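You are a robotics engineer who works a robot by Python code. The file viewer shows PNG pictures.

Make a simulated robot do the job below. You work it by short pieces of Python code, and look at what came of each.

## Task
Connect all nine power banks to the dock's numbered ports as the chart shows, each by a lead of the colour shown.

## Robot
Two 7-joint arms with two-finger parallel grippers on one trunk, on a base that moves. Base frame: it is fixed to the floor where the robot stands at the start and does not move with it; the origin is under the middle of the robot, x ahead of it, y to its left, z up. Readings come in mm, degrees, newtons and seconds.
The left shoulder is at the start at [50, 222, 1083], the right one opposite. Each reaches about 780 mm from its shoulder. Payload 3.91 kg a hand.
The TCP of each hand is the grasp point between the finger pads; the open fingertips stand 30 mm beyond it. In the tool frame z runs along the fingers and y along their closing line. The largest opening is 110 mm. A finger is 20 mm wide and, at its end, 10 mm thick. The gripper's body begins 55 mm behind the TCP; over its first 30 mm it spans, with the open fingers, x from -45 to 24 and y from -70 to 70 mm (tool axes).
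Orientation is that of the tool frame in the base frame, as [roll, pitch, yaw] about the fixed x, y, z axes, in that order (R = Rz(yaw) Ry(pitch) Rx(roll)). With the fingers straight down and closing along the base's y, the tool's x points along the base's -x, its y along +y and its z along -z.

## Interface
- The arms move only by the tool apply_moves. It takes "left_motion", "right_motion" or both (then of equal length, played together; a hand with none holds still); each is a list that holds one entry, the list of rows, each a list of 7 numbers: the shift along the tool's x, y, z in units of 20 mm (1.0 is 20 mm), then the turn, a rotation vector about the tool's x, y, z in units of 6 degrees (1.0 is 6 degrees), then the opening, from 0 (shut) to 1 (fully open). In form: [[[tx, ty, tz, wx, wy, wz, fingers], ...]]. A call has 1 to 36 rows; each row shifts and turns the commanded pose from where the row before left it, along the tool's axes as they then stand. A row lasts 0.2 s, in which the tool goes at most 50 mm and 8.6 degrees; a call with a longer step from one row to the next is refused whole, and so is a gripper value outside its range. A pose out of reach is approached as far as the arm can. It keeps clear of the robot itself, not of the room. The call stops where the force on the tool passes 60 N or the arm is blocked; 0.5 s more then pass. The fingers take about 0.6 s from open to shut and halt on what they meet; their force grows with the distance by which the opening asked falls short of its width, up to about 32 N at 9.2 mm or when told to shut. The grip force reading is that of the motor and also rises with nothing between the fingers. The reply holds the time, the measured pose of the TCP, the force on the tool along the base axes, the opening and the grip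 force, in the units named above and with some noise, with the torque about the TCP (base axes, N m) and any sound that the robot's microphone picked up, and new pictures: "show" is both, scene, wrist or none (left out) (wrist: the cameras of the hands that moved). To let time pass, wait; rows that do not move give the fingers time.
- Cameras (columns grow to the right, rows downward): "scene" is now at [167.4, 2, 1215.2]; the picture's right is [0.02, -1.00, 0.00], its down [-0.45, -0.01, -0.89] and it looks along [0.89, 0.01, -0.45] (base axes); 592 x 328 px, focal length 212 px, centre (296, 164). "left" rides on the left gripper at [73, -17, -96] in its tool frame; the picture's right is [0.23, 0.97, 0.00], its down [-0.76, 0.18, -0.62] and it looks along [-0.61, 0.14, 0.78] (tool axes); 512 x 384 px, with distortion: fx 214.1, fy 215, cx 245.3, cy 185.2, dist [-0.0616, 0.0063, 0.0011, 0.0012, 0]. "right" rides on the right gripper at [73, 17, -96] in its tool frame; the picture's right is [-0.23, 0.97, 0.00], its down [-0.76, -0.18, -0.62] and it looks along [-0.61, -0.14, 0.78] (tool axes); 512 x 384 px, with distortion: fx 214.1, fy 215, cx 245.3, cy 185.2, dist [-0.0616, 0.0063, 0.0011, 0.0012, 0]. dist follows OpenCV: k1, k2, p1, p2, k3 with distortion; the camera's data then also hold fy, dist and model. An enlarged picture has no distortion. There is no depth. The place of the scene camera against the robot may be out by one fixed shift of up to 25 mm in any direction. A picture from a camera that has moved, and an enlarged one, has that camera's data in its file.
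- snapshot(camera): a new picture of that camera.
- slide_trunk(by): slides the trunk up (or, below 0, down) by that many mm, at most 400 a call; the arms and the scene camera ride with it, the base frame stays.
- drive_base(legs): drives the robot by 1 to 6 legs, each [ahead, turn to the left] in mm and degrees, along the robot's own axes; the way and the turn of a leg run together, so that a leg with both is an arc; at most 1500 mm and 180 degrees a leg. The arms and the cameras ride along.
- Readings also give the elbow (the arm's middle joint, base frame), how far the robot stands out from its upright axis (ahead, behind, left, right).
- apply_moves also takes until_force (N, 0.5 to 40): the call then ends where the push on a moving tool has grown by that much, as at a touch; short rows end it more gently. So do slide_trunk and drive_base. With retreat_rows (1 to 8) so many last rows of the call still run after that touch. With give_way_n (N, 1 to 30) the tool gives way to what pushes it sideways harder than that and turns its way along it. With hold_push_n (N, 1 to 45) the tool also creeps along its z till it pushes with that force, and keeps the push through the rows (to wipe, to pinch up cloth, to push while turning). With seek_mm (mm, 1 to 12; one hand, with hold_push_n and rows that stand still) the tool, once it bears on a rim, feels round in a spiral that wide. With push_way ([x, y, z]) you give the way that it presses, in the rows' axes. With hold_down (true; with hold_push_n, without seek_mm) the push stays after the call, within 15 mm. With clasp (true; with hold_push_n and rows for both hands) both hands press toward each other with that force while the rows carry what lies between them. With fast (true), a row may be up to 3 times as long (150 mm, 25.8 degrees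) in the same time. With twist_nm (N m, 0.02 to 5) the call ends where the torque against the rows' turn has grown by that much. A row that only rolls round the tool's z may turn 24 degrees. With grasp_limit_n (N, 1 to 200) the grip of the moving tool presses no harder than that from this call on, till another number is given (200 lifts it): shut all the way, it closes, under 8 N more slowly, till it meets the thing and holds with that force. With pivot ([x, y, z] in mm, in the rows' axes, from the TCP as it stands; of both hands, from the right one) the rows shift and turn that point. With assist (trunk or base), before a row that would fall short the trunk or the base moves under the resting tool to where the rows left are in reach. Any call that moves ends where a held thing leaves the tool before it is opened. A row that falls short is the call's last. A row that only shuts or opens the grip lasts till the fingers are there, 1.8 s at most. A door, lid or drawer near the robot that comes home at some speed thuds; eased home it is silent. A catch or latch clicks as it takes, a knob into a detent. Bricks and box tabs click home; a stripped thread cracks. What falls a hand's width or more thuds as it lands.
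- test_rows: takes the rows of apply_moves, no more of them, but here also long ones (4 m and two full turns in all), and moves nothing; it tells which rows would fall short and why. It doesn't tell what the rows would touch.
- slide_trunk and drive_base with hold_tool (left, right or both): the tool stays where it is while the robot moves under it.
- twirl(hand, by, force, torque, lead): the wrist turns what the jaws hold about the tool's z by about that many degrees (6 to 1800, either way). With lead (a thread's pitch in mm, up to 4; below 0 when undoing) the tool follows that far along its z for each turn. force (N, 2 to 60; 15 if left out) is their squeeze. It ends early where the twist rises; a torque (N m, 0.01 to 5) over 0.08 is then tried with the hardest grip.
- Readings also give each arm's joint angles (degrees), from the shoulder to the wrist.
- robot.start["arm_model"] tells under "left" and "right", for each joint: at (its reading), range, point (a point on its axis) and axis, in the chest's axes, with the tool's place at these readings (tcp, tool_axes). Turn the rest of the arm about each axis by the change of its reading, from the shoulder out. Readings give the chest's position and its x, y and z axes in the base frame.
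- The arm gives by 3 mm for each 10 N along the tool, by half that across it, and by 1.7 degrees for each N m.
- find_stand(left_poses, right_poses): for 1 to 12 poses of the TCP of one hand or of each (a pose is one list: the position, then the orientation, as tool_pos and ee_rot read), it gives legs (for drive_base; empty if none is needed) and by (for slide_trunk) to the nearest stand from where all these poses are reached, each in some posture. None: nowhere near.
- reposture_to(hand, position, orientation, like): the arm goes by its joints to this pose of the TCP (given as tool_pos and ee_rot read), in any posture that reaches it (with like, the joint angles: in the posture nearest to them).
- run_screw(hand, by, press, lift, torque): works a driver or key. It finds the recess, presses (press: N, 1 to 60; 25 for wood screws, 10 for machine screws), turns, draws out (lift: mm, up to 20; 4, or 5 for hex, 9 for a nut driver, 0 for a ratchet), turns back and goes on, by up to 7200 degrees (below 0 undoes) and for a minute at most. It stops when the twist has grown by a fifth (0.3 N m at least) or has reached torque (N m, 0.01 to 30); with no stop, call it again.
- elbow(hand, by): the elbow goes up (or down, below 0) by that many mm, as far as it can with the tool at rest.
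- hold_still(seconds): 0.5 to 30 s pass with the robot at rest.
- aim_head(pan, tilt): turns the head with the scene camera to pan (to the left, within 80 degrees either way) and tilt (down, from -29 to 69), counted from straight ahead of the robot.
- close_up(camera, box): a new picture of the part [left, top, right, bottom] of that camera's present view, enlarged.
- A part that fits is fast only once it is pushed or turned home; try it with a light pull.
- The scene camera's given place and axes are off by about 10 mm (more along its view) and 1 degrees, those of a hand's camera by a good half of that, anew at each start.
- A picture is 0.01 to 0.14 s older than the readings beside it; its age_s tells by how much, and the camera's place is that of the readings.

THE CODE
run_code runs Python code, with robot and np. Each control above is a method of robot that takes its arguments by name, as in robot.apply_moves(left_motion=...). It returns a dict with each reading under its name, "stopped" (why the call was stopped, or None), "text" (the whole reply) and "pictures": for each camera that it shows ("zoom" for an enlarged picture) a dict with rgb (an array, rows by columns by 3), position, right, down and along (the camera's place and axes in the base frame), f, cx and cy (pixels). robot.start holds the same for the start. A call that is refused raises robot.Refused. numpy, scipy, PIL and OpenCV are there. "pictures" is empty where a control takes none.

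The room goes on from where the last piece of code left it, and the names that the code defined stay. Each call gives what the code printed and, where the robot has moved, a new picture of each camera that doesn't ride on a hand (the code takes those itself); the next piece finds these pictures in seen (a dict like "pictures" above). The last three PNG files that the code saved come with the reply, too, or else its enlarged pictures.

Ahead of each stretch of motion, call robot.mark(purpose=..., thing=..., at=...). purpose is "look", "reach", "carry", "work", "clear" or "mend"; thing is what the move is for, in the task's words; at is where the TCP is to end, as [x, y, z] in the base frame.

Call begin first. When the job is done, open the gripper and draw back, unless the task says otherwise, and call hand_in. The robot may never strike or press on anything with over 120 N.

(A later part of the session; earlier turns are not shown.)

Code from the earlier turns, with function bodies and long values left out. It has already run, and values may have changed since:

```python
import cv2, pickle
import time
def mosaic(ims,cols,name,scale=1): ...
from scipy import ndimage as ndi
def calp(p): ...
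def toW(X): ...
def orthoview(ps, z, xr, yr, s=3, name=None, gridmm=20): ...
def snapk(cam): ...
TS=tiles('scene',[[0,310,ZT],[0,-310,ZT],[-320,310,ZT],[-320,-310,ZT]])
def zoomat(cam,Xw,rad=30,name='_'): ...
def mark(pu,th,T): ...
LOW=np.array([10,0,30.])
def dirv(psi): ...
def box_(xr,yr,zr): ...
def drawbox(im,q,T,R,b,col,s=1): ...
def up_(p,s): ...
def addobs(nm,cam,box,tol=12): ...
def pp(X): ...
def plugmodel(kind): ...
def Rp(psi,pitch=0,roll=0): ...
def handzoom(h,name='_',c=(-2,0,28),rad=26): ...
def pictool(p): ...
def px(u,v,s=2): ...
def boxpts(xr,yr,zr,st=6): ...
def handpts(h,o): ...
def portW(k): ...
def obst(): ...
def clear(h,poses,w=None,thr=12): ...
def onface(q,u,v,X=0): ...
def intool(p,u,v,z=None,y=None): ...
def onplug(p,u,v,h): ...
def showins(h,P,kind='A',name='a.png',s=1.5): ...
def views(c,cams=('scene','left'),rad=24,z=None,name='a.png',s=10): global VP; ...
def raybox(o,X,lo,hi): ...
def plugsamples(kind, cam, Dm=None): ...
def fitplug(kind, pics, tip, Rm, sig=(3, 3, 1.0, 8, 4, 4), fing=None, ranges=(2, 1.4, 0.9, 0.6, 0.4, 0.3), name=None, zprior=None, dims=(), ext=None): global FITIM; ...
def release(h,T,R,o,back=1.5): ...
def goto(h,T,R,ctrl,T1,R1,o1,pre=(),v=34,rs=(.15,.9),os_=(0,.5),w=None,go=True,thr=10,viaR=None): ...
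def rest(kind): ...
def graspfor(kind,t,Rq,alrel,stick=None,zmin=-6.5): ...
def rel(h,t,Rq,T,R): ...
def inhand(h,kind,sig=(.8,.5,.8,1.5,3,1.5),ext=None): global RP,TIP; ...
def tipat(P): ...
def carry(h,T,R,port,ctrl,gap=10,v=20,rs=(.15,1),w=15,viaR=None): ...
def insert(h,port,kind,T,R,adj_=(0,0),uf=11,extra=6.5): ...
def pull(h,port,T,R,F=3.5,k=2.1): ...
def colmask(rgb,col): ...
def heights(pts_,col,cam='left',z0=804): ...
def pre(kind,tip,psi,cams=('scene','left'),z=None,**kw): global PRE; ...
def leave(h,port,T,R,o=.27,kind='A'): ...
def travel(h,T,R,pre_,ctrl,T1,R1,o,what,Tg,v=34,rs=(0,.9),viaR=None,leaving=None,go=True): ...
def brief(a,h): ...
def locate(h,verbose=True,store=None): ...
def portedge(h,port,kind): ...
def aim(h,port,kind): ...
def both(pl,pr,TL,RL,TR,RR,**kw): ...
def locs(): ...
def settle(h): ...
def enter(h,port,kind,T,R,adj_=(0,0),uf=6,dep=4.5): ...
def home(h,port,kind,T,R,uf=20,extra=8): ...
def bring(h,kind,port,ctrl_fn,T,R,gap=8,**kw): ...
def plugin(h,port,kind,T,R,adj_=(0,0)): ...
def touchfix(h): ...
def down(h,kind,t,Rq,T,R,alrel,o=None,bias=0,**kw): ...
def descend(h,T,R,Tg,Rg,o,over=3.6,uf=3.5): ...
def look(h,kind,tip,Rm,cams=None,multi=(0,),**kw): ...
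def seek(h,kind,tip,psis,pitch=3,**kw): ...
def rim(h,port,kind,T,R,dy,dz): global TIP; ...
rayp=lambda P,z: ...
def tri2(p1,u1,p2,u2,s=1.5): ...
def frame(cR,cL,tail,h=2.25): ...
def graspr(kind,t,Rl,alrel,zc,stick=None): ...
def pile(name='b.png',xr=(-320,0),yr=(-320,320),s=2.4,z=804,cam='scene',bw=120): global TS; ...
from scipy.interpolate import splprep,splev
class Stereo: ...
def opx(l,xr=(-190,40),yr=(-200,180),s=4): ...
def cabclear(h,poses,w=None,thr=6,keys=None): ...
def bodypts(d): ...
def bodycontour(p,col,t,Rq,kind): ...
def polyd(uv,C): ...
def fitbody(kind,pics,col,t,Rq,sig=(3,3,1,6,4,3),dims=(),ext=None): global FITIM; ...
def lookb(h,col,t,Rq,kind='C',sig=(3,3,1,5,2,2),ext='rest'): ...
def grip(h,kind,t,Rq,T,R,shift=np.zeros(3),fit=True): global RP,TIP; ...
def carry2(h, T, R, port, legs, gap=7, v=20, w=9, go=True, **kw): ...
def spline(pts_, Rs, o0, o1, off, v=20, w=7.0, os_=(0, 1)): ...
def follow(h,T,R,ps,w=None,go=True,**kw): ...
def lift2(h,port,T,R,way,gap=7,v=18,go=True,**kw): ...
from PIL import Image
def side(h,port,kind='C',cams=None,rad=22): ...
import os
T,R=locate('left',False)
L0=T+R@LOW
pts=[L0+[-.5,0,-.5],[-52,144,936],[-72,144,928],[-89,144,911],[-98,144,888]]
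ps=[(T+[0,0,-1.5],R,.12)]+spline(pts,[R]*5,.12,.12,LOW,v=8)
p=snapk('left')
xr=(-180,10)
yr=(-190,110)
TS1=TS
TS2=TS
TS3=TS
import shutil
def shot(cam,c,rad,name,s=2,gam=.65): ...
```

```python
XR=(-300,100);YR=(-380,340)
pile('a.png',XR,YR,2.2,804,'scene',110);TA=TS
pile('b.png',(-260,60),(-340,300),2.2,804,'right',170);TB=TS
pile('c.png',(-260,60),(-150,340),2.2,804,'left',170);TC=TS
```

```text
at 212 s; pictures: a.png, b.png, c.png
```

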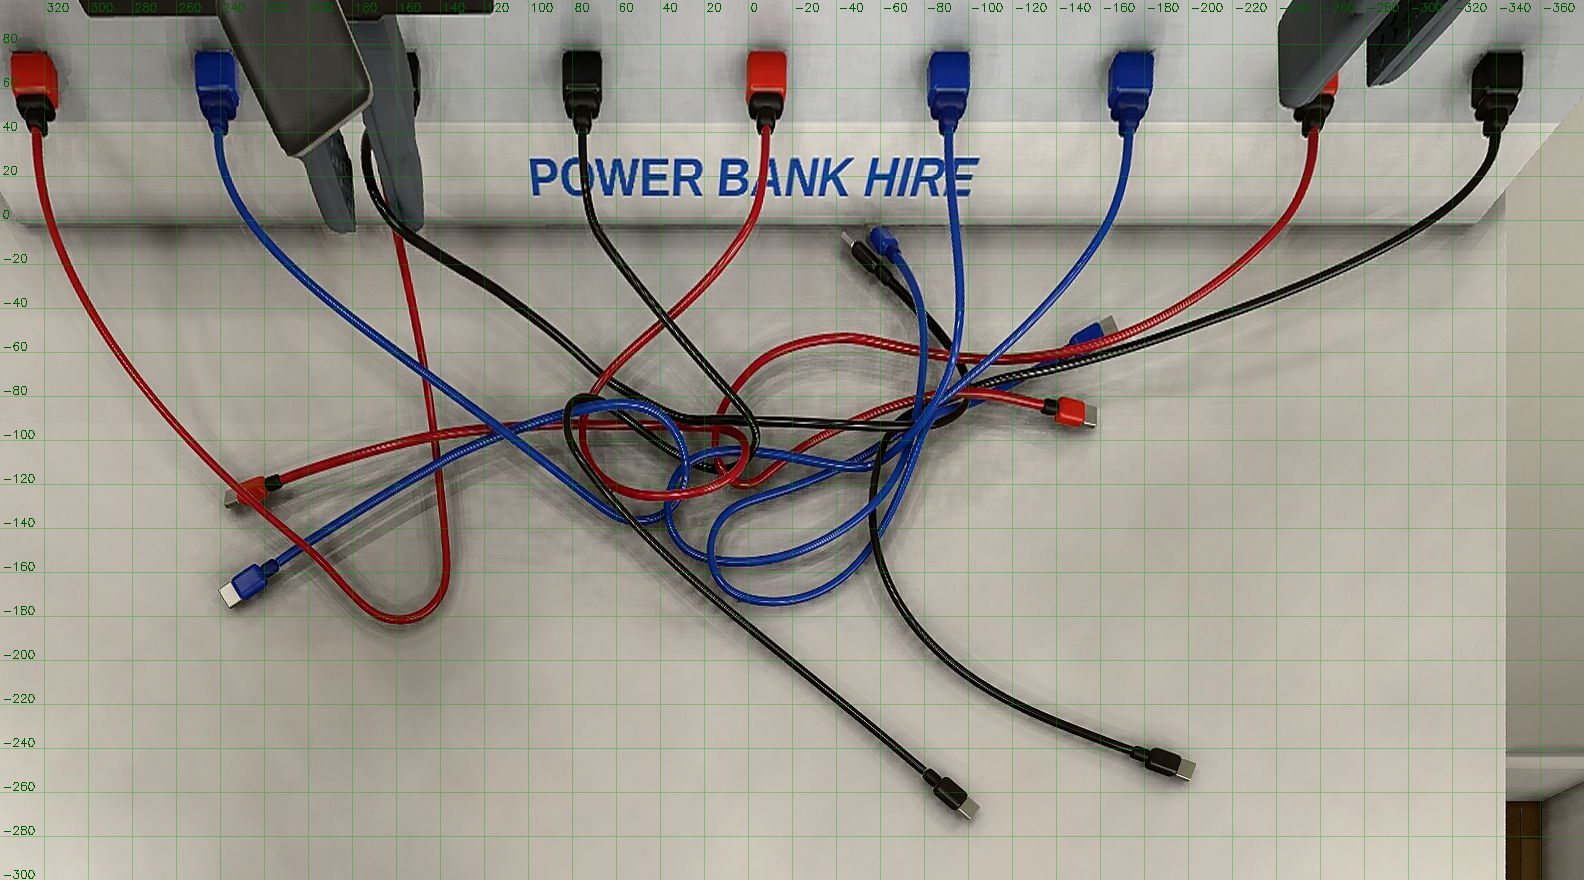

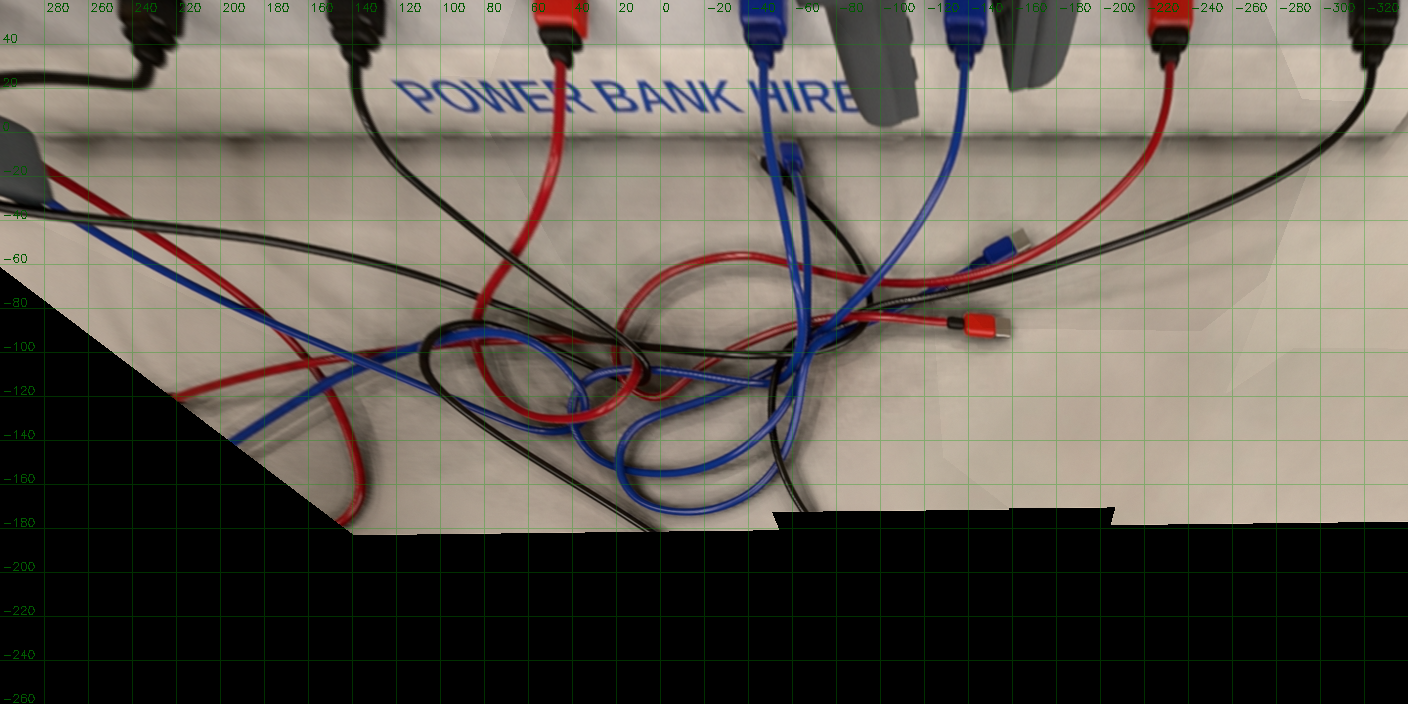

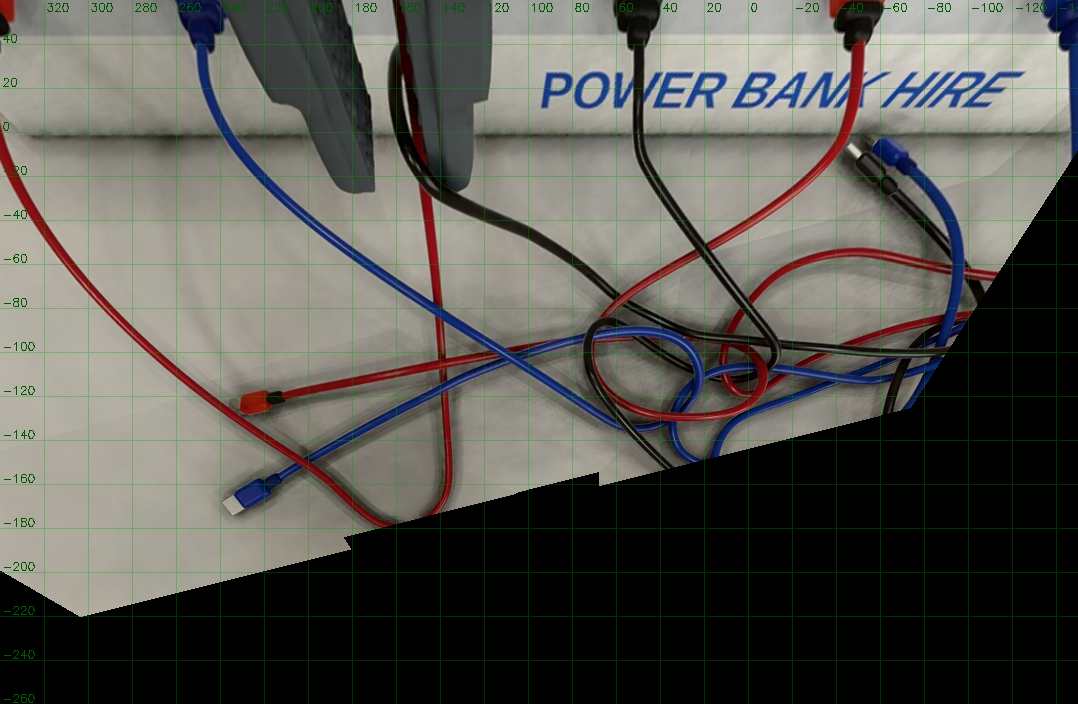

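```python
class Multi:
    def __init__(s,TA,others,xr=(-300,120),yr=(-380,400),sc=3):
        s.xr,s.yr,s.sc=xr,yr,sc;s.c1=toW(calp(TA[0])['position']);s.v=[]
        for T_ in others:
            im=orthoview(T_,804,xr,yr,sc,None,0);valid=ndi.binary_erosion(im.max(2)>0,iterations=3)|ndi.binary_erosion(ndi.binary_closing(im.max(2)>0,iterations=6),iterations=3);dt={}
            for c in'rbk':
                m=colmask(im,c)&valid;m=ndi.binary_closing(m,iterations=2);d=(ndi.distance_transform_edt(~m)-ndi.distance_transform_edt(m))/sc+1.5;d[~valid]=1.2;dt[c]=np.clip(d,0,2.5).astype(np.float32)
            s.v.append((toW(calp(T_[0])['position']),dt))
    def trace(s,P,col,z0=None,z1=None,zmax=960):
        P=np.array(P,float);tck,_=splprep(P.T,s=0,k=min(3,len(P)-1));L=np.linalg.norm(np.diff(P,axis=0),axis=1).sum();n=max(4,int(L/3));A=np.array(splev(np.linspace(0,1,n),tck)).T
        zs_=np.arange(801.5,zmax,.75);A3=np.c_[A,np.full(n,804.)];X=s.c1+(A3-s.c1)[:,None]*((zs_-s.c1[2])/(804-s.c1[2]))[None,:,None];C=(zs_[None]-801)*.004+np.zeros((n,1))
        for c2,dt in s.v:
            B=c2+(X-c2)*((804-c2[2])/(X[...,2]-c2[2]))[...,None];u=((s.yr[1]-B[...,1])*s.sc).astype(np.float32);v=((s.xr[1]-B[...,0])*s.sc).astype(np.float32)
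            C=C+cv2.remap(dt[col],u,v,cv2.INTER_LINEAR,borderMode=cv2.BORDER_CONSTANT,borderValue=1.2)
        if z0: C[0]+=np.abs(zs_-z0)*3
        if z1: C[-1]+=np.abs(zs_-z1)*3
        D=(zs_[:,None]-zs_[None])**2*.22;acc=C[0].copy();bk=[]
        for i in range(1,n): M=acc[None]+D;bk.append(M.argmin(1));acc=M.min(1)+C[i]
        j=[acc.argmin()]
        for b in bk[::-1]: j.append(b[j[-1]])
        j=j[::-1];z=ndi.uniform_filter1d(zs_[j],5,mode='nearest');return s.c1+(A3-s.c1)*((z-s.c1[2])/(804-s.c1[2]))[:,None],A
MU=Multi(TA,[TB,TC])
def I_(*l): return [(10-v/5,110-u/5) for u,v in zip(l[::2],l[1::2])]
def O_(*l): return [(100-v/2.2,340-u/2.2) for u,v in zip(l[::2],l[1::2])]
PLN={'R1':O_(766,132)+I_(575,0,545,70,460,190,360,285,260,375,200,440,175,510,185,580,230,645,300,675,380,675,470,655,525,620,545,575,525,535,470,522,380,520,250,515,120,515)+O_(500,428,430,438,350,458,283,481,226,501),
'K3':O_(582,132)+I_(185,0,205,70,280,175,360,275,450,380,540,480,568,540,550,590,480,617,400,590,320,535,260,485,215,457,165,457,138,500,145,570,195,650,280,740,400,850,520,945)+O_(840,700,926,771,975,813),
'B1':O_(218,132,225,180,260,238,330,305,420,368)+I_(0,540,100,615,200,690,270,730,330,730,385,690,408,625,395,555,350,495,270,467,180,478,80,505)+O_(490,438,420,472,340,520,277,563,222,599),
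'K1':O_(369,140,368,175,385,212,415,238,460,267)+I_(0,220,110,310,220,405,320,470,410,500,550,508,750,515,900,518,980,513,1030,485,1048,430,1030,370,980,290,920,230,868,182,768,85),
'R3':O_(1314,132,1307,175,1275,230,1220,280)+I_(1400,315,1280,350,1130,367,1000,358,880,335,770,318,660,335,570,380,505,450,478,530,485,600,515,645,560,648,620,610,700,555,800,505,920,462,1040,443,1140,450,1222,470,1340,500),
'K2':O_(1496,132,1488,170,1440,215,1360,256,1260,295)+I_(1500,315,1350,360,1200,395,1080,420,990,460,915,490,870,540,843,610,833,700,845,790,875,870,915,950)+O_(970,677,1040,713,1131,750,1194,772),
'B2':O_(949,132)+I_(1015,0,1025,120,1030,260,1015,370,975,465,920,535,860,590,800,612,700,597,600,578,500,575,430,595,385,645,368,710,390,775,450,818,550,827,680,800,780,745,860,670,905,580,930,500,945,400,945,280,925,190,890,128,822,65),
'B3':O_(1129,132)+I_(1390,0,1340,90,1260,200,1160,315,1060,405,990,462,930,505,860,565,760,620,640,665,540,700,485,745,465,810,490,875,560,912,660,912,760,865,840,780,895,670,930,570,965,505,1020,478,1080,455,1150,420,1220,375,1260,350,1383,285),
'R2':O_(37,132,42,185,70,265,120,355,190,440,250,503,315,555,365,603,400,621,435,603,446,560,442,490,432,415,417,330,400,240,385,170)}
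Z0={'K1':888,'R2':858};Z1={'R2':897,'K3':802,'K2':802,'B3':802,'K1':802,'B2':802}
CB={};A2={}
for k_,P_ in PLN.items():
    CB[k_],A2[k_]=MU.trace(P_,{'R':'r','K':'k','B':'b'}[k_[0]],Z0.get(k_,858),Z1.get(k_));Y=CB[k_];print(k_,'len %.0f'%np.linalg.norm(np.diff(Y,axis=0),axis=1).sum(),np.round(Y[0]),np.round(Y[-1]),np.round(Y[::8,2]-800).astype(int).tolist())
def crossings(A2,CB):
    out=[];ks=list(A2)
    for i,a in enumerate(ks):
        for b in ks[i:]:
            P,Q=A2[a],A2[b];r_=np.diff(P,axis=0)[:,None];s_=np.diff(Q,axis=0)[None];d=Q[None,:-1]-P[:-1,None];cr=lambda u,v:u[...,0]*v[...,1]-u[...,1]*v[...,0]
            den=cr(r_,s_)+1e-12;t_=cr(d,s_)/den;u_=cr(d,r_)/den
            for m,n_ in zip(*np.nonzero((t_>=0)&(t_<1)&(u_>=0)&(u_<1))):
                if a==b and n_<=m+2: continue
                out.append((a,int(m),b,int(n_),P[m],CB[a][m,2]-CB[b][n_,2]))
    return out
CR=crossings(A2,CB)
for i,(a,m,b,n_,P_,dz) in enumerate(CR): print(i,a,m,b,n_,'uv',int((110-P_[1])*5),int((10-P_[0])*5),'dz %.1f'%dz)
```

```text
R1 len 481 [-27.  -0. 859.] [-127.  238.  803.] [59, 59, 54, 46, 36, 27, 18, 13, 11, 14, 17, 16, 10, 5, 10, 11, 17, 20, 18, 13, 6, 3]
K3 len 487 [-27.  72. 859.] [-269. -104.  802.] [59, 57, 50, 44, 38, 32, 26, 15, 8, 5, 13, 26, 26, 20, 14, 9, 6, 2, 2, 2, 2, 2, 2]
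B1 len 495 [-24. 216. 857.] [-171.  240.  802.] [57, 49, 43, 39, 39, 44, 40, 34, 25, 17, 9, 2, 7, 18, 23, 21, 19, 19, 17, 15, 12, 9, 4]
K1 len 420 [-69. 146. 891.] [ -5. -44. 802.] [91, 93, 89, 74, 58, 41, 26, 14, 11, 11, 19, 22, 22, 15, 10, 9, 7, 3]
R3 len 486 [ -26. -216.  858.] [ -96. -154.  811.] [58, 58, 53, 49, 42, 35, 28, 23, 19, 15, 14, 10, 10, 13, 11, 6, 4, 6, 11, 14, 16, 14, 10]
K2 len 504 [ -28. -287.  860.] [-250. -204.  802.] [60, 64, 55, 52, 57, 55, 47, 36, 27, 24, 19, 18, 16, 16, 14, 11, 9, 3, 2, 2, 2, 2, 2, 2]
B2 len 487 [-27. -72. 859.] [ -3. -54. 804.] [59, 60, 58, 54, 47, 33, 18, 7, 9, 10, 10, 9, 4, 2, 5, 10, 16, 16, 20, 22, 22, 14]
B3 len 490 [ -27. -143.  859.] [ -45. -168.  802.] [59, 59, 52, 46, 40, 33, 24, 13, 4, 2, 2, 4, 5, 3, 2, 8, 11, 16, 21, 18, 10, 3, 2]
R2 len 388 [-25. 288. 857.] [-85. 139. 895.] [57, 56, 54, 50, 44, 38, 32, 24, 16, 11, 6, 3, 2, 3, 7, 14, 24, 36, 52, 68, 82]
0 R1 53 R1 113 uv 176 501 dz 4.0
1 R1 33 K3 32 uv 369 276 dz -3.5
2 R1 49 K3 84 uv 197 444 dz -2.7
3 R1 85 K3 58 uv 532 610 dz 6.9
4 R1 105 K3 76 uv 306 517 dz -2.5
5 R1 116 K3 91 uv 140 514 dz -17.1
6 R1 51 B1 120 uv 183 472 dz -4.6
7 R1 74 B1 96 uv 382 674 dz 7.3
8 R1 100 B1 107 uv 382 520 dz -14.4
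9 R1 122 B1 130 uv 49 517 dz -7.5
10 R1 126 B1 63 uv -10 522 dz -10.5
11 R1 46 K1 52 uv 224 408 dz 0.6
12 R1 82 R3 119 uv 498 641 dz 11.1
13 R1 93 R3 112 uv 488 522 dz 1.2
14 R1 73 B2 88 uv 367 676 dz 5.0
15 R1 87 B2 73 uv 544 582 dz 6.8
16 R1 136 R2 126 uv -160 543 dz -1.4
17 R1 166 R2 64 uv -593 674 dz -12.1
18 K3 67 B1 101 uv 417 599 dz -8.5
19 K3 81 B1 117 uv 246 474 dz -8.0
20 K3 89 B1 123 uv 143 483 dz 8.4
21 K3 108 B1 86 uv 267 727 dz 13.8
22 K3 52 K1 76 uv 558 508 dz 5.9
23 K3 46 R3 106 uv 501 434 dz 14.9
24 K3 61 R3 118 uv 506 614 dz 0.8
25 K3 56 B2 72 uv 563 566 dz 4.0
26 K3 66 B2 82 uv 431 605 dz -4.0
27 B1 64 B1 133 uv -10 531 dz 6.6
28 B1 93 B2 90 uv 361 714 dz -4.5
29 B1 100 B2 83 uv 408 621 dz 2.2
30 B1 49 R2 136 uv -189 390 dz 3.5
31 B1 144 R2 122 uv -146 596 dz 1.8
32 B1 168 R2 76 uv -456 785 dz 0.9
33 K1 71 R3 110 uv 474 506 dz -1.2
34 K1 90 R3 140 uv 761 515 dz 14.2
35 K1 111 R3 159 uv 1046 446 dz -5.7
36 K1 116 R3 69 uv 1031 373 dz -6.9
37 K1 98 K2 104 uv 882 517 dz 5.2
38 K1 111 K2 91 uv 1046 446 dz -5.5
39 K1 100 B2 141 uv 912 518 dz 0.5
40 K1 101 B2 45 uv 927 518 dz -4.9
41 K1 117 B2 33 uv 1024 359 dz -35.7
42 K1 126 B2 159 uv 943 251 dz -14.7
43 K1 100 B3 57 uv 912 518 dz 6.5
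44 K1 102 B3 144 uv 942 518 dz -4.7
45 K1 109 B3 151 uv 1036 475 dz -6.9
46 K1 112 B3 46 uv 1048 431 dz -17.1
47 K1 13 R2 158 uv -258 49 dz 10.2
48 R3 157 K2 93 uv 1013 444 dz -0.1
49 R3 70 B2 33 uv 1017 360 dz -29.2
50 R3 74 B2 152 uv 957 351 dz -8.4
51 R3 115 B2 78 uv 477 566 dz 0.1
52 R3 131 B2 66 uv 650 586 dz -5.2
53 R3 151 B2 145 uv 924 460 dz -6.9
54 R3 155 B2 40 uv 983 448 dz -18.3
55 R3 54 B3 167 uv 1258 354 dz 20.7
56 R3 64 B3 41 uv 1108 366 dz -13.5
57 R3 156 B3 48 uv 998 446 dz -8.9
58 R3 162 B3 155 uv 1089 443 dz 1.7
59 K2 97 B2 41 uv 975 464 dz -15.3
60 K2 99 B2 143 uv 946 474 dz -4.2
61 K2 109 B2 53 uv 850 584 dz 5.1
62 K2 116 B2 127 uv 833 688 dz -2.2
63 K2 82 B3 161 uv 1190 396 dz 9.1
64 K2 95 B3 50 uv 1004 454 dz -4.5
65 K2 107 B3 62 uv 861 555 dz 9.9
66 K2 121 B3 125 uv 839 763 dz 0.3
67 B2 47 B2 140 uv 922 532 dz 1.8
68 B2 42 B3 52 uv 969 473 dz 11.4
69 B2 58 B3 68 uv 782 612 dz 4.4
70 B2 101 B3 94 uv 464 822 dz -3.3
71 B2 142 B3 55 uv 928 506 dz 4.4
at 212 s; pictures: none, as the robot has not moved
```

```python
import scipy.sparse as sps
from scipy.sparse.linalg import splu
from scipy.spatial import cKDTree
SG='+--++--+---++-+++---++++-+-+-+++-++--+-+---+-+-++------+--+--+-+-++++++-+'
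neg={1,2,5,6,8,9,10,13,17,18,19,24,26,28,32,35,36,38,40,41,42,44,46,49,50,51,52,53,54,56,57,59,60,62,64,70}
def fixz(CB,A2,CR,neg,c1):
    ks=list(CB);off=np.cumsum([0]+[len(CB[k]) for k in ks]);O=dict(zip(ks,off));z0=np.concatenate([CB[k][:,2] for k in ks]);N=len(z0)
    D2=sps.block_diag([sps.diags([1,-2,1],[0,1,2],shape=(len(CB[k])-2,len(CB[k]))) for k in ks]).tocsr()
    ia=np.array([O[c[0]]+c[1] for c in CR]);ib=np.array([O[c[2]]+c[3] for c in CR]);sg=np.array([-1 if i in neg else 1 for i in range(len(CR))])
    G=sps.csr_matrix((np.r_[sg,sg,-sg,-sg]*.5,(np.tile(np.arange(len(CR)),4),np.r_[ia,ia+1,ib,ib+1])),shape=(len(CR),N));z=z0.copy();act=np.zeros(len(CR),bool);lo=np.zeros(N,bool)
    for it in range(12):
        act|=G@z<4;lo|=z<801.6;Ga=G[act];A_=sps.eye(N)*.05+D2.T@D2*3+Ga.T@Ga*20+sps.diags(lo*5.)
        z=splu(A_.tocsc()).solve(z0*.05+D2.T@(D2@z0)*1.5+Ga.T@np.full(act.sum(),4.)*20+lo*5*801.8)
    print('min sep',(G@z).min());return {k:c1+(np.c_[A2[k],np.full(len(A2[k]),804.)]-c1)*((z[O[k]:O[k]+len(CB[k])]-c1[2])/(804-c1[2]))[:,None] for k in ks}
C3=fixz(CB,A2,CR,neg,MU.c1)
C3['K1']=np.r_[[[-27,143.8,859],[-38,144,861],[-50,145,872],[-60,146,883]],C3['K1']]
C3['R2']=np.r_[C3['R2'],[[-82,141,915],[-71,143,935],[-52,144,944],[-38,143.8,944.8],[-9.5,143.8,944.8]]]
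PORT={'R2':(1,'C'),'B1':(2,'A'),'K1':(3,'E'),'K3':(4,'B'),'R1':(5,'G'),'B2':(6,'D'),'B3':(7,'J'),'R3':(8,'F'),'K2':(9,'H')}
class Rope:
    n=62
    def __init__(s,C,mu=.4):
        s.ks=list(C);X=[];L=[];n=s.n
        for k in s.ks:
            Y=C[k];c=np.r_[0,np.cumsum(np.linalg.norm(np.diff(Y,axis=0),axis=1))];X.append(np.stack([np.interp(np.linspace(0,c[-1],n),c,Y[:,i]) for i in range(3)],1));L.append(np.full(n-1,487/(n-1)))
        s.x=np.concatenate(X);s.l0=np.concatenate(L);N=len(s.x);s.N=N;s.sa=np.array([i for i in range(N) if i%n<n-1]);s.mu=mu;s.v=np.zeros((N,3));s.fix={}
        w=np.ones(n-2)*22/8**3;w[-3:]*=200;D=sps.diags([1,-2,1],[0,1,2],shape=(n-2,n));s.KB=sps.kron(sps.block_diag([D.T@sps.diags(w)@D]*len(s.ks)),sps.eye(3)).tocsr()
        s.w=np.full(N,8*1.5e-4);s.w[np.arange(N)%n>=n-4]*=3
        for j,k in enumerate(s.ks): P=portW('p%d'%PORT[k][0]);s.fix[j*n]=P+[-27,0,0];s.fix[j*n+1]=P+[-35,0,0]
    def hold(s,k,tip,d):
        j=s.ks.index(k)*s.n+s.n-1
        for i in(0,3): s.fix[j-i]=np.array(tip)-np.array(d)*s.l0[s.ks.index(k)*(s.n-1)+s.n-2]*i
    def rope(s,k): j=s.ks.index(k)*s.n;return s.x[j:j+s.n]
    def step(s):
        x=s.x;N=s.N;f=-(s.KB@x.ravel()).reshape(N,3);f[:,2]-=s.w;I3=np.eye(3);RI=[];CI=[];V=[]
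        def add(idx,wt,M):
            B=wt[:,:,None,None,None]*wt[:,None,:,None,None]*M[:,None,None];i=idx[:,:,None,None,None]*3+np.arange(3)[:,None];j=idx[:,None,:,None,None]*3+np.arange(3)
            i,j=np.broadcast_arrays(i,j);RI.append(i.ravel());CI.append(j.ravel());V.append(B.ravel())
        a=s.sa;e=x[a+1]-x[a];l=np.linalg.norm(e,axis=1);t=e/l[:,None];Tn=6*(l-s.l0);s.T=Tn;np.add.at(f,a,Tn[:,None]*t);np.add.at(f,a+1,-Tn[:,None]*t);tt=t[:,:,None]*t[:,None]
        add(np.c_[a,a+1],np.tile([-1.,1],(len(a),1)),6*tt+(np.abs(Tn)/l)[:,None,None]*(I3-tt))
        pr=cKDTree(x[a]+e/2).query_pairs(13,output_type='ndarray');i,j=pr.T;k=np.abs(a[i]-a[j])>2;i,j=i[k],j[k]
        r=x[a[i]]-x[a[j]];d1,d2=e[i],e[j];aa=l[i]**2;ee=l[j]**2;b=(d1*d2).sum(1);c=(d1*r).sum(1);ff=(d2*r).sum(1)
        u=np.clip((b*ff-c*ee)/(aa*ee-b*b+1e-6),0,1);w=np.clip((b*u+ff)/ee,0,1);u=np.clip((b*w-c)/aa,0,1);w=np.clip((b*u+ff)/ee,0,1);g=r+d1*u[:,None]-d2*w[:,None];d=np.linalg.norm(g,axis=1);k=d<5.2
        i,j,u,w,g,d=i[k],j[k],u[k],w[k],g[k],d[k];s.dmin=d.min() if len(d) else 9;nn=g/d[:,None];F=.01*np.exp(np.minimum((4-d)/.3,7));idx=np.c_[a[i],a[i]+1,a[j],a[j]+1];wt=np.c_[1-u,u,w-1,-w]
        np.add.at(f,idx.ravel(),(wt[:,:,None]*(F[:,None]*nn)[:,None]).reshape(-1,3));vr=np.linalg.norm((wt[:,:,None]*s.v[idx]).sum(1),axis=1);NN=nn[:,:,None]*nn[:,None]
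        add(idx,wt,(F/.3+.003)[:,None,None]*NN+(s.mu*F/np.maximum(vr,.03))[:,None,None]*(I3-NN))
        Dg=np.full((N,3),6e-4);sp=np.maximum(np.linalg.norm(s.v,axis=1),.01)
        for ax,dd,sg in((2,x[:,2]-801.7,1),(0,-2-x[:,0],-1)):
            F=.001*np.exp(np.minimum(-dd/.25,8));f[:,ax]+=sg*F;Dg[:,ax]+=F/.25+.004*(dd<1)
            for o in range(3):
                if o!=ax: Dg[:,o]+=.9*np.minimum(F,.05)/sp
        for i,p in s.fix.items(): f[i]+=30*(p-x[i]);Dg[i]+=30
        A_=sps.csc_matrix((np.concatenate(V),(np.concatenate(RI),np.concatenate(CI))),shape=(3*N,3*N))+s.KB+sps.diags(Dg.ravel())
        dx=splu(A_.tocsc(),permc_spec='MMD_AT_PLUS_A',diag_pivot_thresh=0,options=dict(SymmetricMode=True)).solve(f.ravel()).reshape(N,3);m=np.linalg.norm(dx,axis=1);dx*=np.minimum(1,1.1/(m+1e-9))[:,None];s.x=x+dx;s.v=dx
    def tens(s): return {k:round(float(np.percentile(s.T.reshape(len(s.ks),-1)[j],85)),2) for j,k in enumerate(s.ks)}
    def draw(s,view='top',sc=1.25):
        im=np.full((int(330*sc),int(680*sc),3),225,np.uint8);x=s.x;a=s.sa
        if view=='top': uv=np.c_[(340-x[:,1])*sc,(20-x[:,0])*sc];dep=x[:,2]
        else: uv=np.c_[(340-x[:,1])*sc,(1000-x[:,2]-.35*x[:,0])*sc];dep=-x[:,0]+.35*x[:,2]
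        for i in a[np.argsort(dep[a]+dep[a+1])]:
            k=s.ks[i//s.n];col={'R1':(220,0,0),'R2':(255,130,130),'R3':(230,120,0),'B1':(0,0,220),'B2':(0,150,255),'B3':(130,0,200),'K1':(0,0,0),'K2':(0,130,0),'K3':(110,110,110)}[k];p,q=[tuple(np.round(w*8).astype(int).tolist()) for w in(uv[i],uv[i+1])]
            cv2.line(im,p,q,col,7 if i%s.n>=s.n-4 else 3,cv2.LINE_AA,3)
        return im
S0=Rope(C3);S0.hold('R2',portW('C')+[6.5,0,0],[1,0,0]);t0=time.time();i0=S0.draw()
for i in range(250): S0.step()
print(time.time()-t0,S0.tens(),S0.dmin);mosaic([i0,S0.draw(),S0.draw('front')],2,'a.png')
```

```text
min sep 3.827734371551969
2.3882555961608887 {'R1': 0.01, 'K3': 0.01, 'B1': 0.04, 'K1': 0.0, 'R3': 0.01, 'K2': 0.03, 'B2': 0.01, 'B3': 0.01, 'R2': 0.04} 3.4554322836667337
at 212 s; pictures: a.png
```

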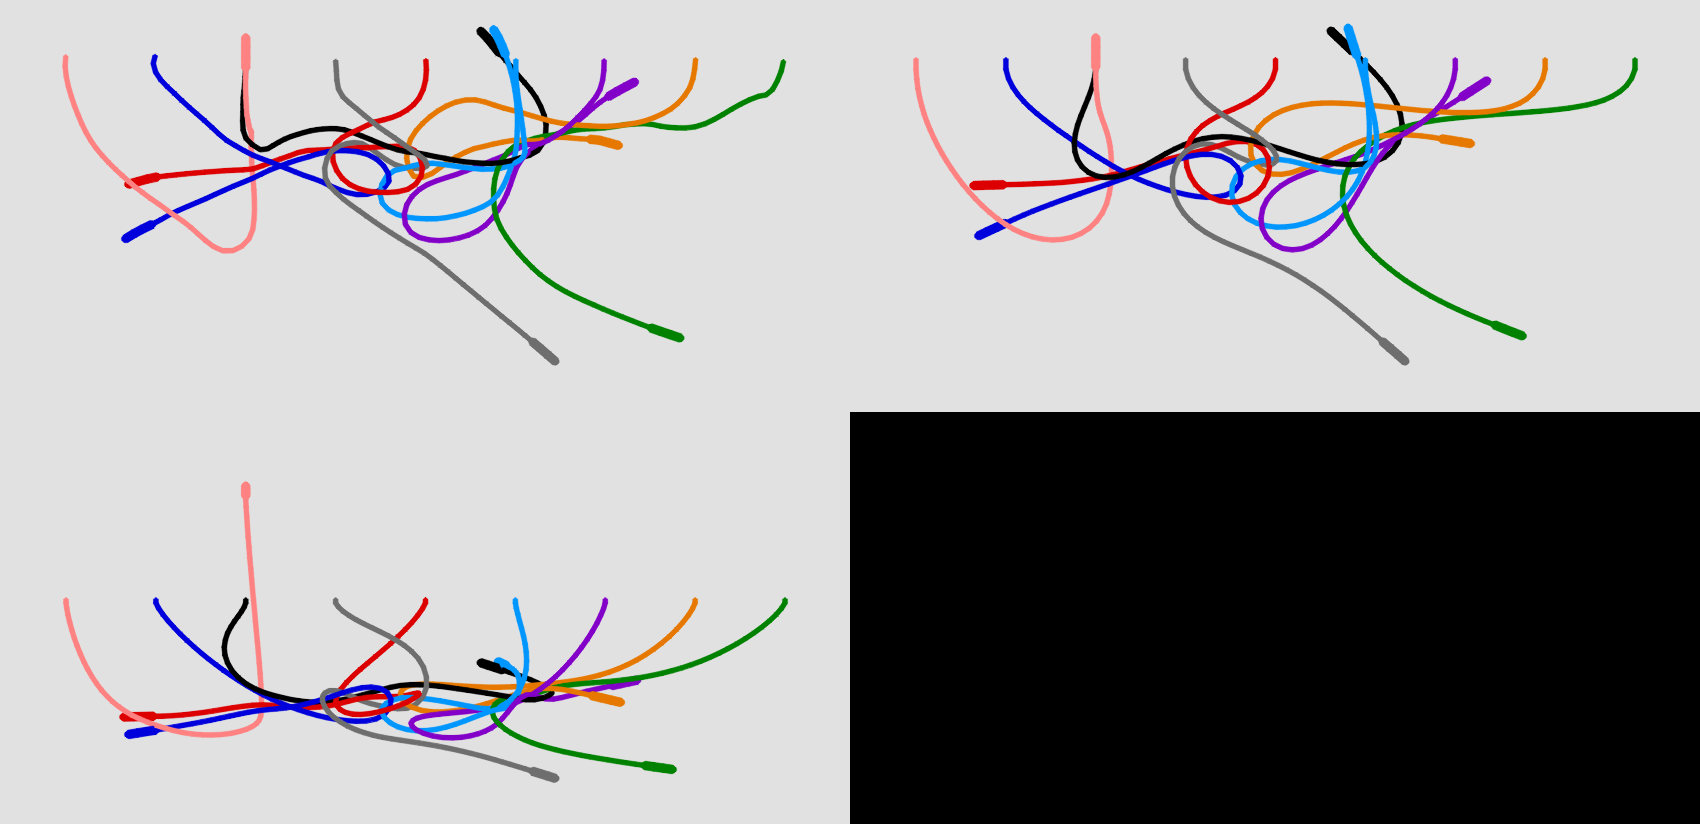

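```python
import copy
def endpose(S,k):
    Y=S.rope(k);d=Y[-1]-Y[-4];return Y[-1].copy(),np.degrees(np.arctan2(d[1],d[0])),np.degrees(np.arcsin(d[2]/np.linalg.norm(d)))
def simcarry(S,k,way,final=True,sp=.7,rel_=False):
    t_,ps_,pt=endpose(S,k);P=portW(PORT[k][1]);W_=[np.r_[t_,ps_,pt]]+[np.r_[w,0][:5] for w in way]+([np.r_[P+[-10,0,0],0,0],np.r_[P+[6.5,0,0],0,0]] if final else []);mx=0
    for a,b in zip(W_,W_[1:]):
        n_=int(max(np.linalg.norm((b-a)[:3]),np.abs(b-a)[3:].max()*.5)/sp)+1
        for i in range(n_):
            w=a+(b-a)*(i+1)/n_;S.hold(k,w[:3],Rp(w[3],-w[4])[:,0]);S.step()
            if i%10==0: mx=max(mx,max(S.tens().values()))
    if rel_:
        j=S.ks.index(k)*S.n+S.n-1;S.fix.pop(j);S.fix.pop(j-3)
    for i in range(60): S.step()
    print(k,'max',mx,{a:b for a,b in S.tens().items() if b>.04},'dmin %.1f'%S.dmin,{q:np.round(np.r_[endpose(S,q)[0],endpose(S,q)[1]]).astype(int).tolist() for q in S.ks if S.ks.index(q)*S.n+S.n-1 not in S.fix});return [S.draw(sc=1.),S.draw('front',1.)[:230]]
def up1(S,k,dz=30,dx=0,dy=0): t_,ps_,pt=endpose(S,k);return [t_[0]+dx,t_[1]+dy,t_[2]+dz,ps_]
S=copy.deepcopy(S0);ims=[];t0=time.time()
ims.append(np.vstack(simcarry(S,'B2',[[-25,-35,830,40],[-40,0,900,20],[-35,60,940,0]])))
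ims.append(np.vstack(simcarry(S,'K1',[[-25,-35,830,40],[-40,-20,900,20],[-35,0,940,0]])))
ims.append(np.vstack(simcarry(S,'R3',[up1(S,'R3',40,-10),[-70,-140,910,-50],[-35,-80,942,0]])))
ims.append(np.vstack(simcarry(S,'B3',[[-30,-180,825,-50],[-40,-180,900,-30],[-35,-280,942,0]])))
mosaic(ims,2,'a.png');S1=S;print(time.time()-t0)
```

```text
B2 max 0.19 {'B1': 0.05, 'K2': 0.07, 'B2': 0.12} dmin 3.4 {'R1': [-128, 242, 801, 89], 'K3': [-268, -104, 801, -131], 'B1': [-166, 235, 801, 111], 'K1': [-5, -46, 801, 49], 'R3': [-88, -148, 802, -98], 'K2': [-222, -148, 801, -118], 'B3': [-46, -168, 801, -61]}
K1 max 0.15 {'K1': 0.11, 'K2': 0.05, 'B2': 0.06} dmin 3.4 {'R1': [-128, 242, 801, 88], 'K3': [-268, -104, 801, -131], 'B1': [-165, 233, 801, 110], 'R3': [-91, -132, 801, -100], 'K2': [-218, -139, 801, -120], 'B3': [-49, -143, 801, -92]}
R3 max 0.24 {'R3': 0.16} dmin 3.5 {'R1': [-129, 231, 801, 92], 'K3': [-268, -104, 801, -130], 'B1': [-161, 225, 801, 109], 'K2': [-215, -137, 801, -116], 'B3': [-48, -143, 801, -91]}
B3 max 0.36 {'B1': 0.07, 'K1': 0.06, 'B2': 0.06, 'B3': 0.23} dmin 3.2 {'R1': [-129, 216, 801, 100], 'K3': [-267, -105, 801, -129], 'B1': [-142, 180, 801, 108], 'K2': [-206, -130, 801, -171]}
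15.694623231887817
at 212 s; pictures: a.png
```

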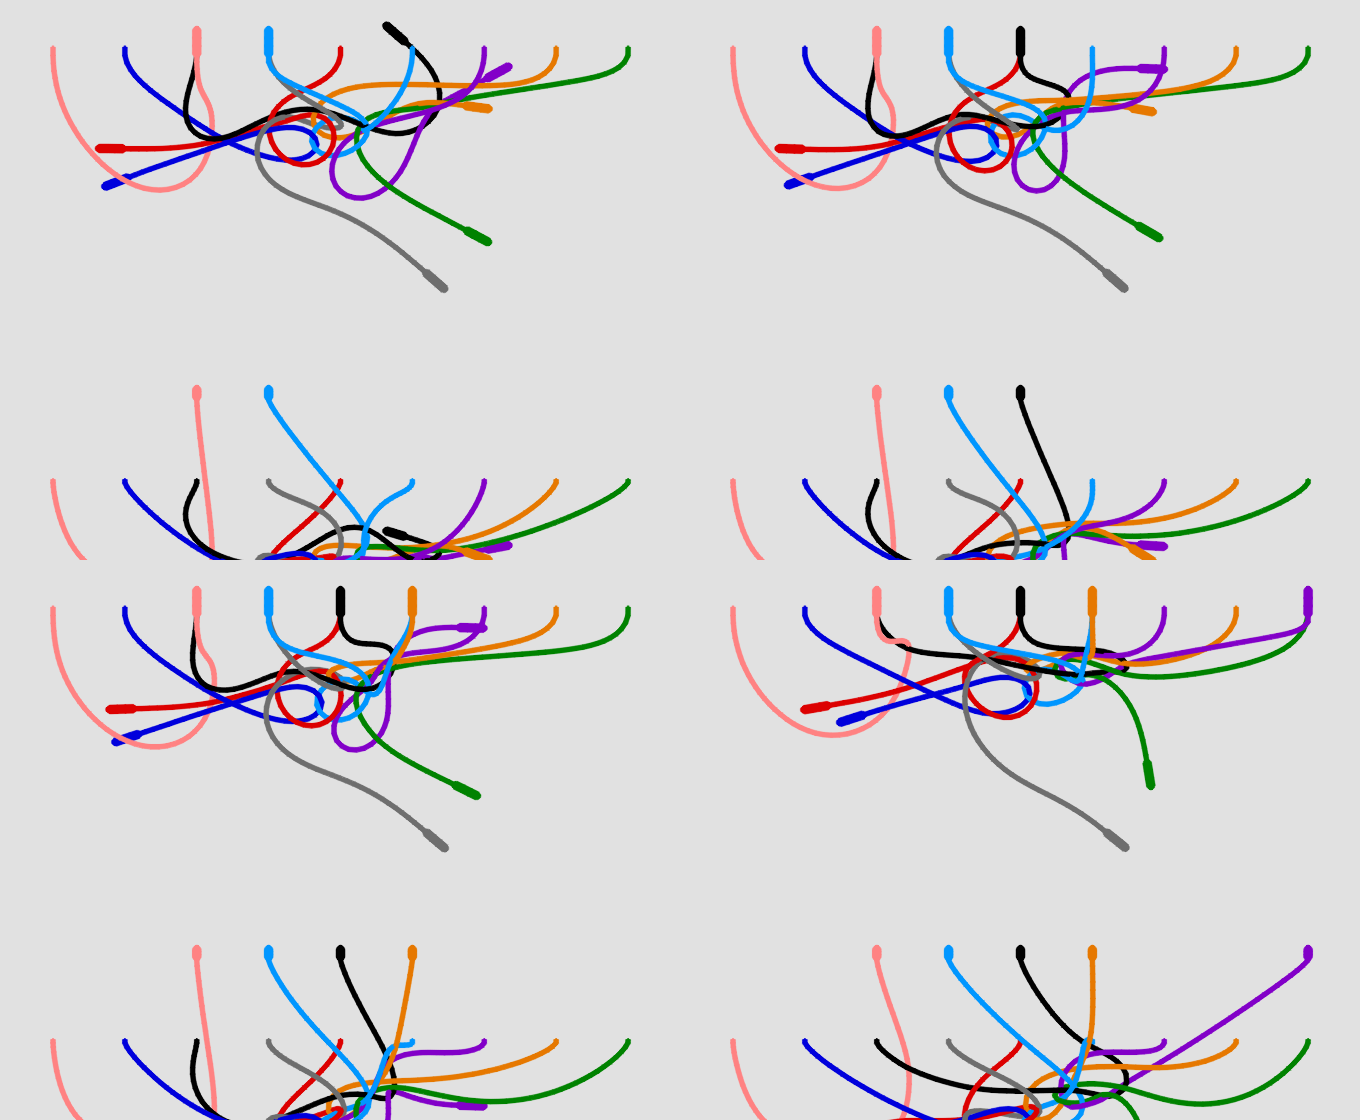

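```python
def two(S): return np.vstack([S.draw(sc=1.)[:290],S.draw('front',1.)[50:300]])
S=copy.deepcopy(S1);ims=[];t0=time.time()
simcarry(S,'K2',[up1(S,'K2',40),[-150,-220,900,-90],[-40,-220,942,0]]);ims.append(two(S))
simcarry(S,'B1',[up1(S,'B1',40),[-110,250,900,60],[-35,285,942,0]]);ims.append(two(S))
simcarry(S,'K3',[up1(S,'K3',50),[-230,0,900,-200],[-150,180,930,-290],[-50,210,942,-360],[-10,215.7,944.8,-360],[6.5-16,215.7,944.8,-360]],final=False);ims.append(two(S))
S2=copy.deepcopy(S)
simcarry(S,'R1',[up1(S,'R1',10),[-220,140,840,150],[-230,0,880,200],[-150,-120,920,280],[-50,-140,942,360],[-9.5,-143.8,944.8,360]],final=False);ims.append(two(S))
mosaic(ims,2,'a.png');print(time.time()-t0)
```

```text
K2 max 0.37 {'B1': 0.09, 'K1': 0.07, 'K2': 0.26, 'B2': 0.05, 'B3': 0.05} dmin 3.2 {'R1': [-129, 211, 801, 101], 'K3': [-266, -105, 801, -124], 'B1': [-125, 153, 805, 101]}
B1 max 1.05 {'B1': 0.65, 'K2': 0.55, 'B2': 0.38, 'B3': 0.09} dmin 2.7 {'R1': [-129, 210, 801, 102], 'K3': [-223, -53, 801, -135]}
K3 max 0.65 {'B1': 0.23, 'K2': 0.29, 'B2': 0.18, 'B3': 0.05} dmin 2.8 {'R1': [-129, 209, 801, 100]}
R1 max 0.29 {'B1': 0.19, 'K2': 0.29, 'B2': 0.16} dmin 2.9 {}
29.19501566886902
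at 212 s; pictures: a.png
```

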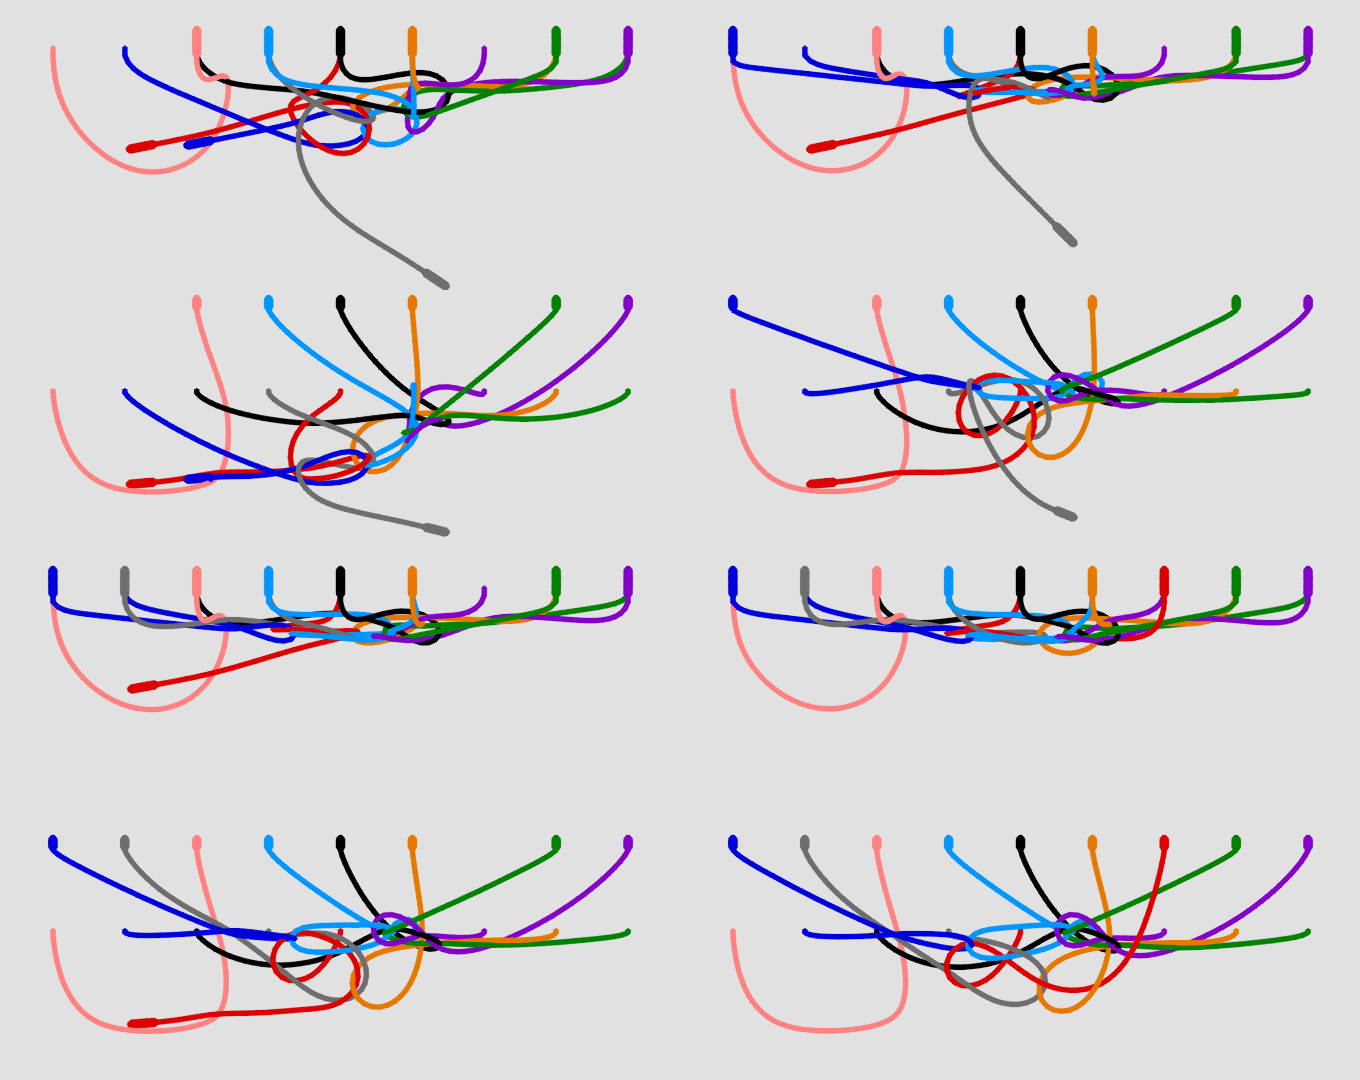

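```python
for cam,n_ in(('scene','a'),('right','b'),('left','c')): shot(cam,[-18,-58,806],20,n_+'.png',1.7,.55)
```

```text
at 212 s; pictures: a.png, b.png, c.png
```

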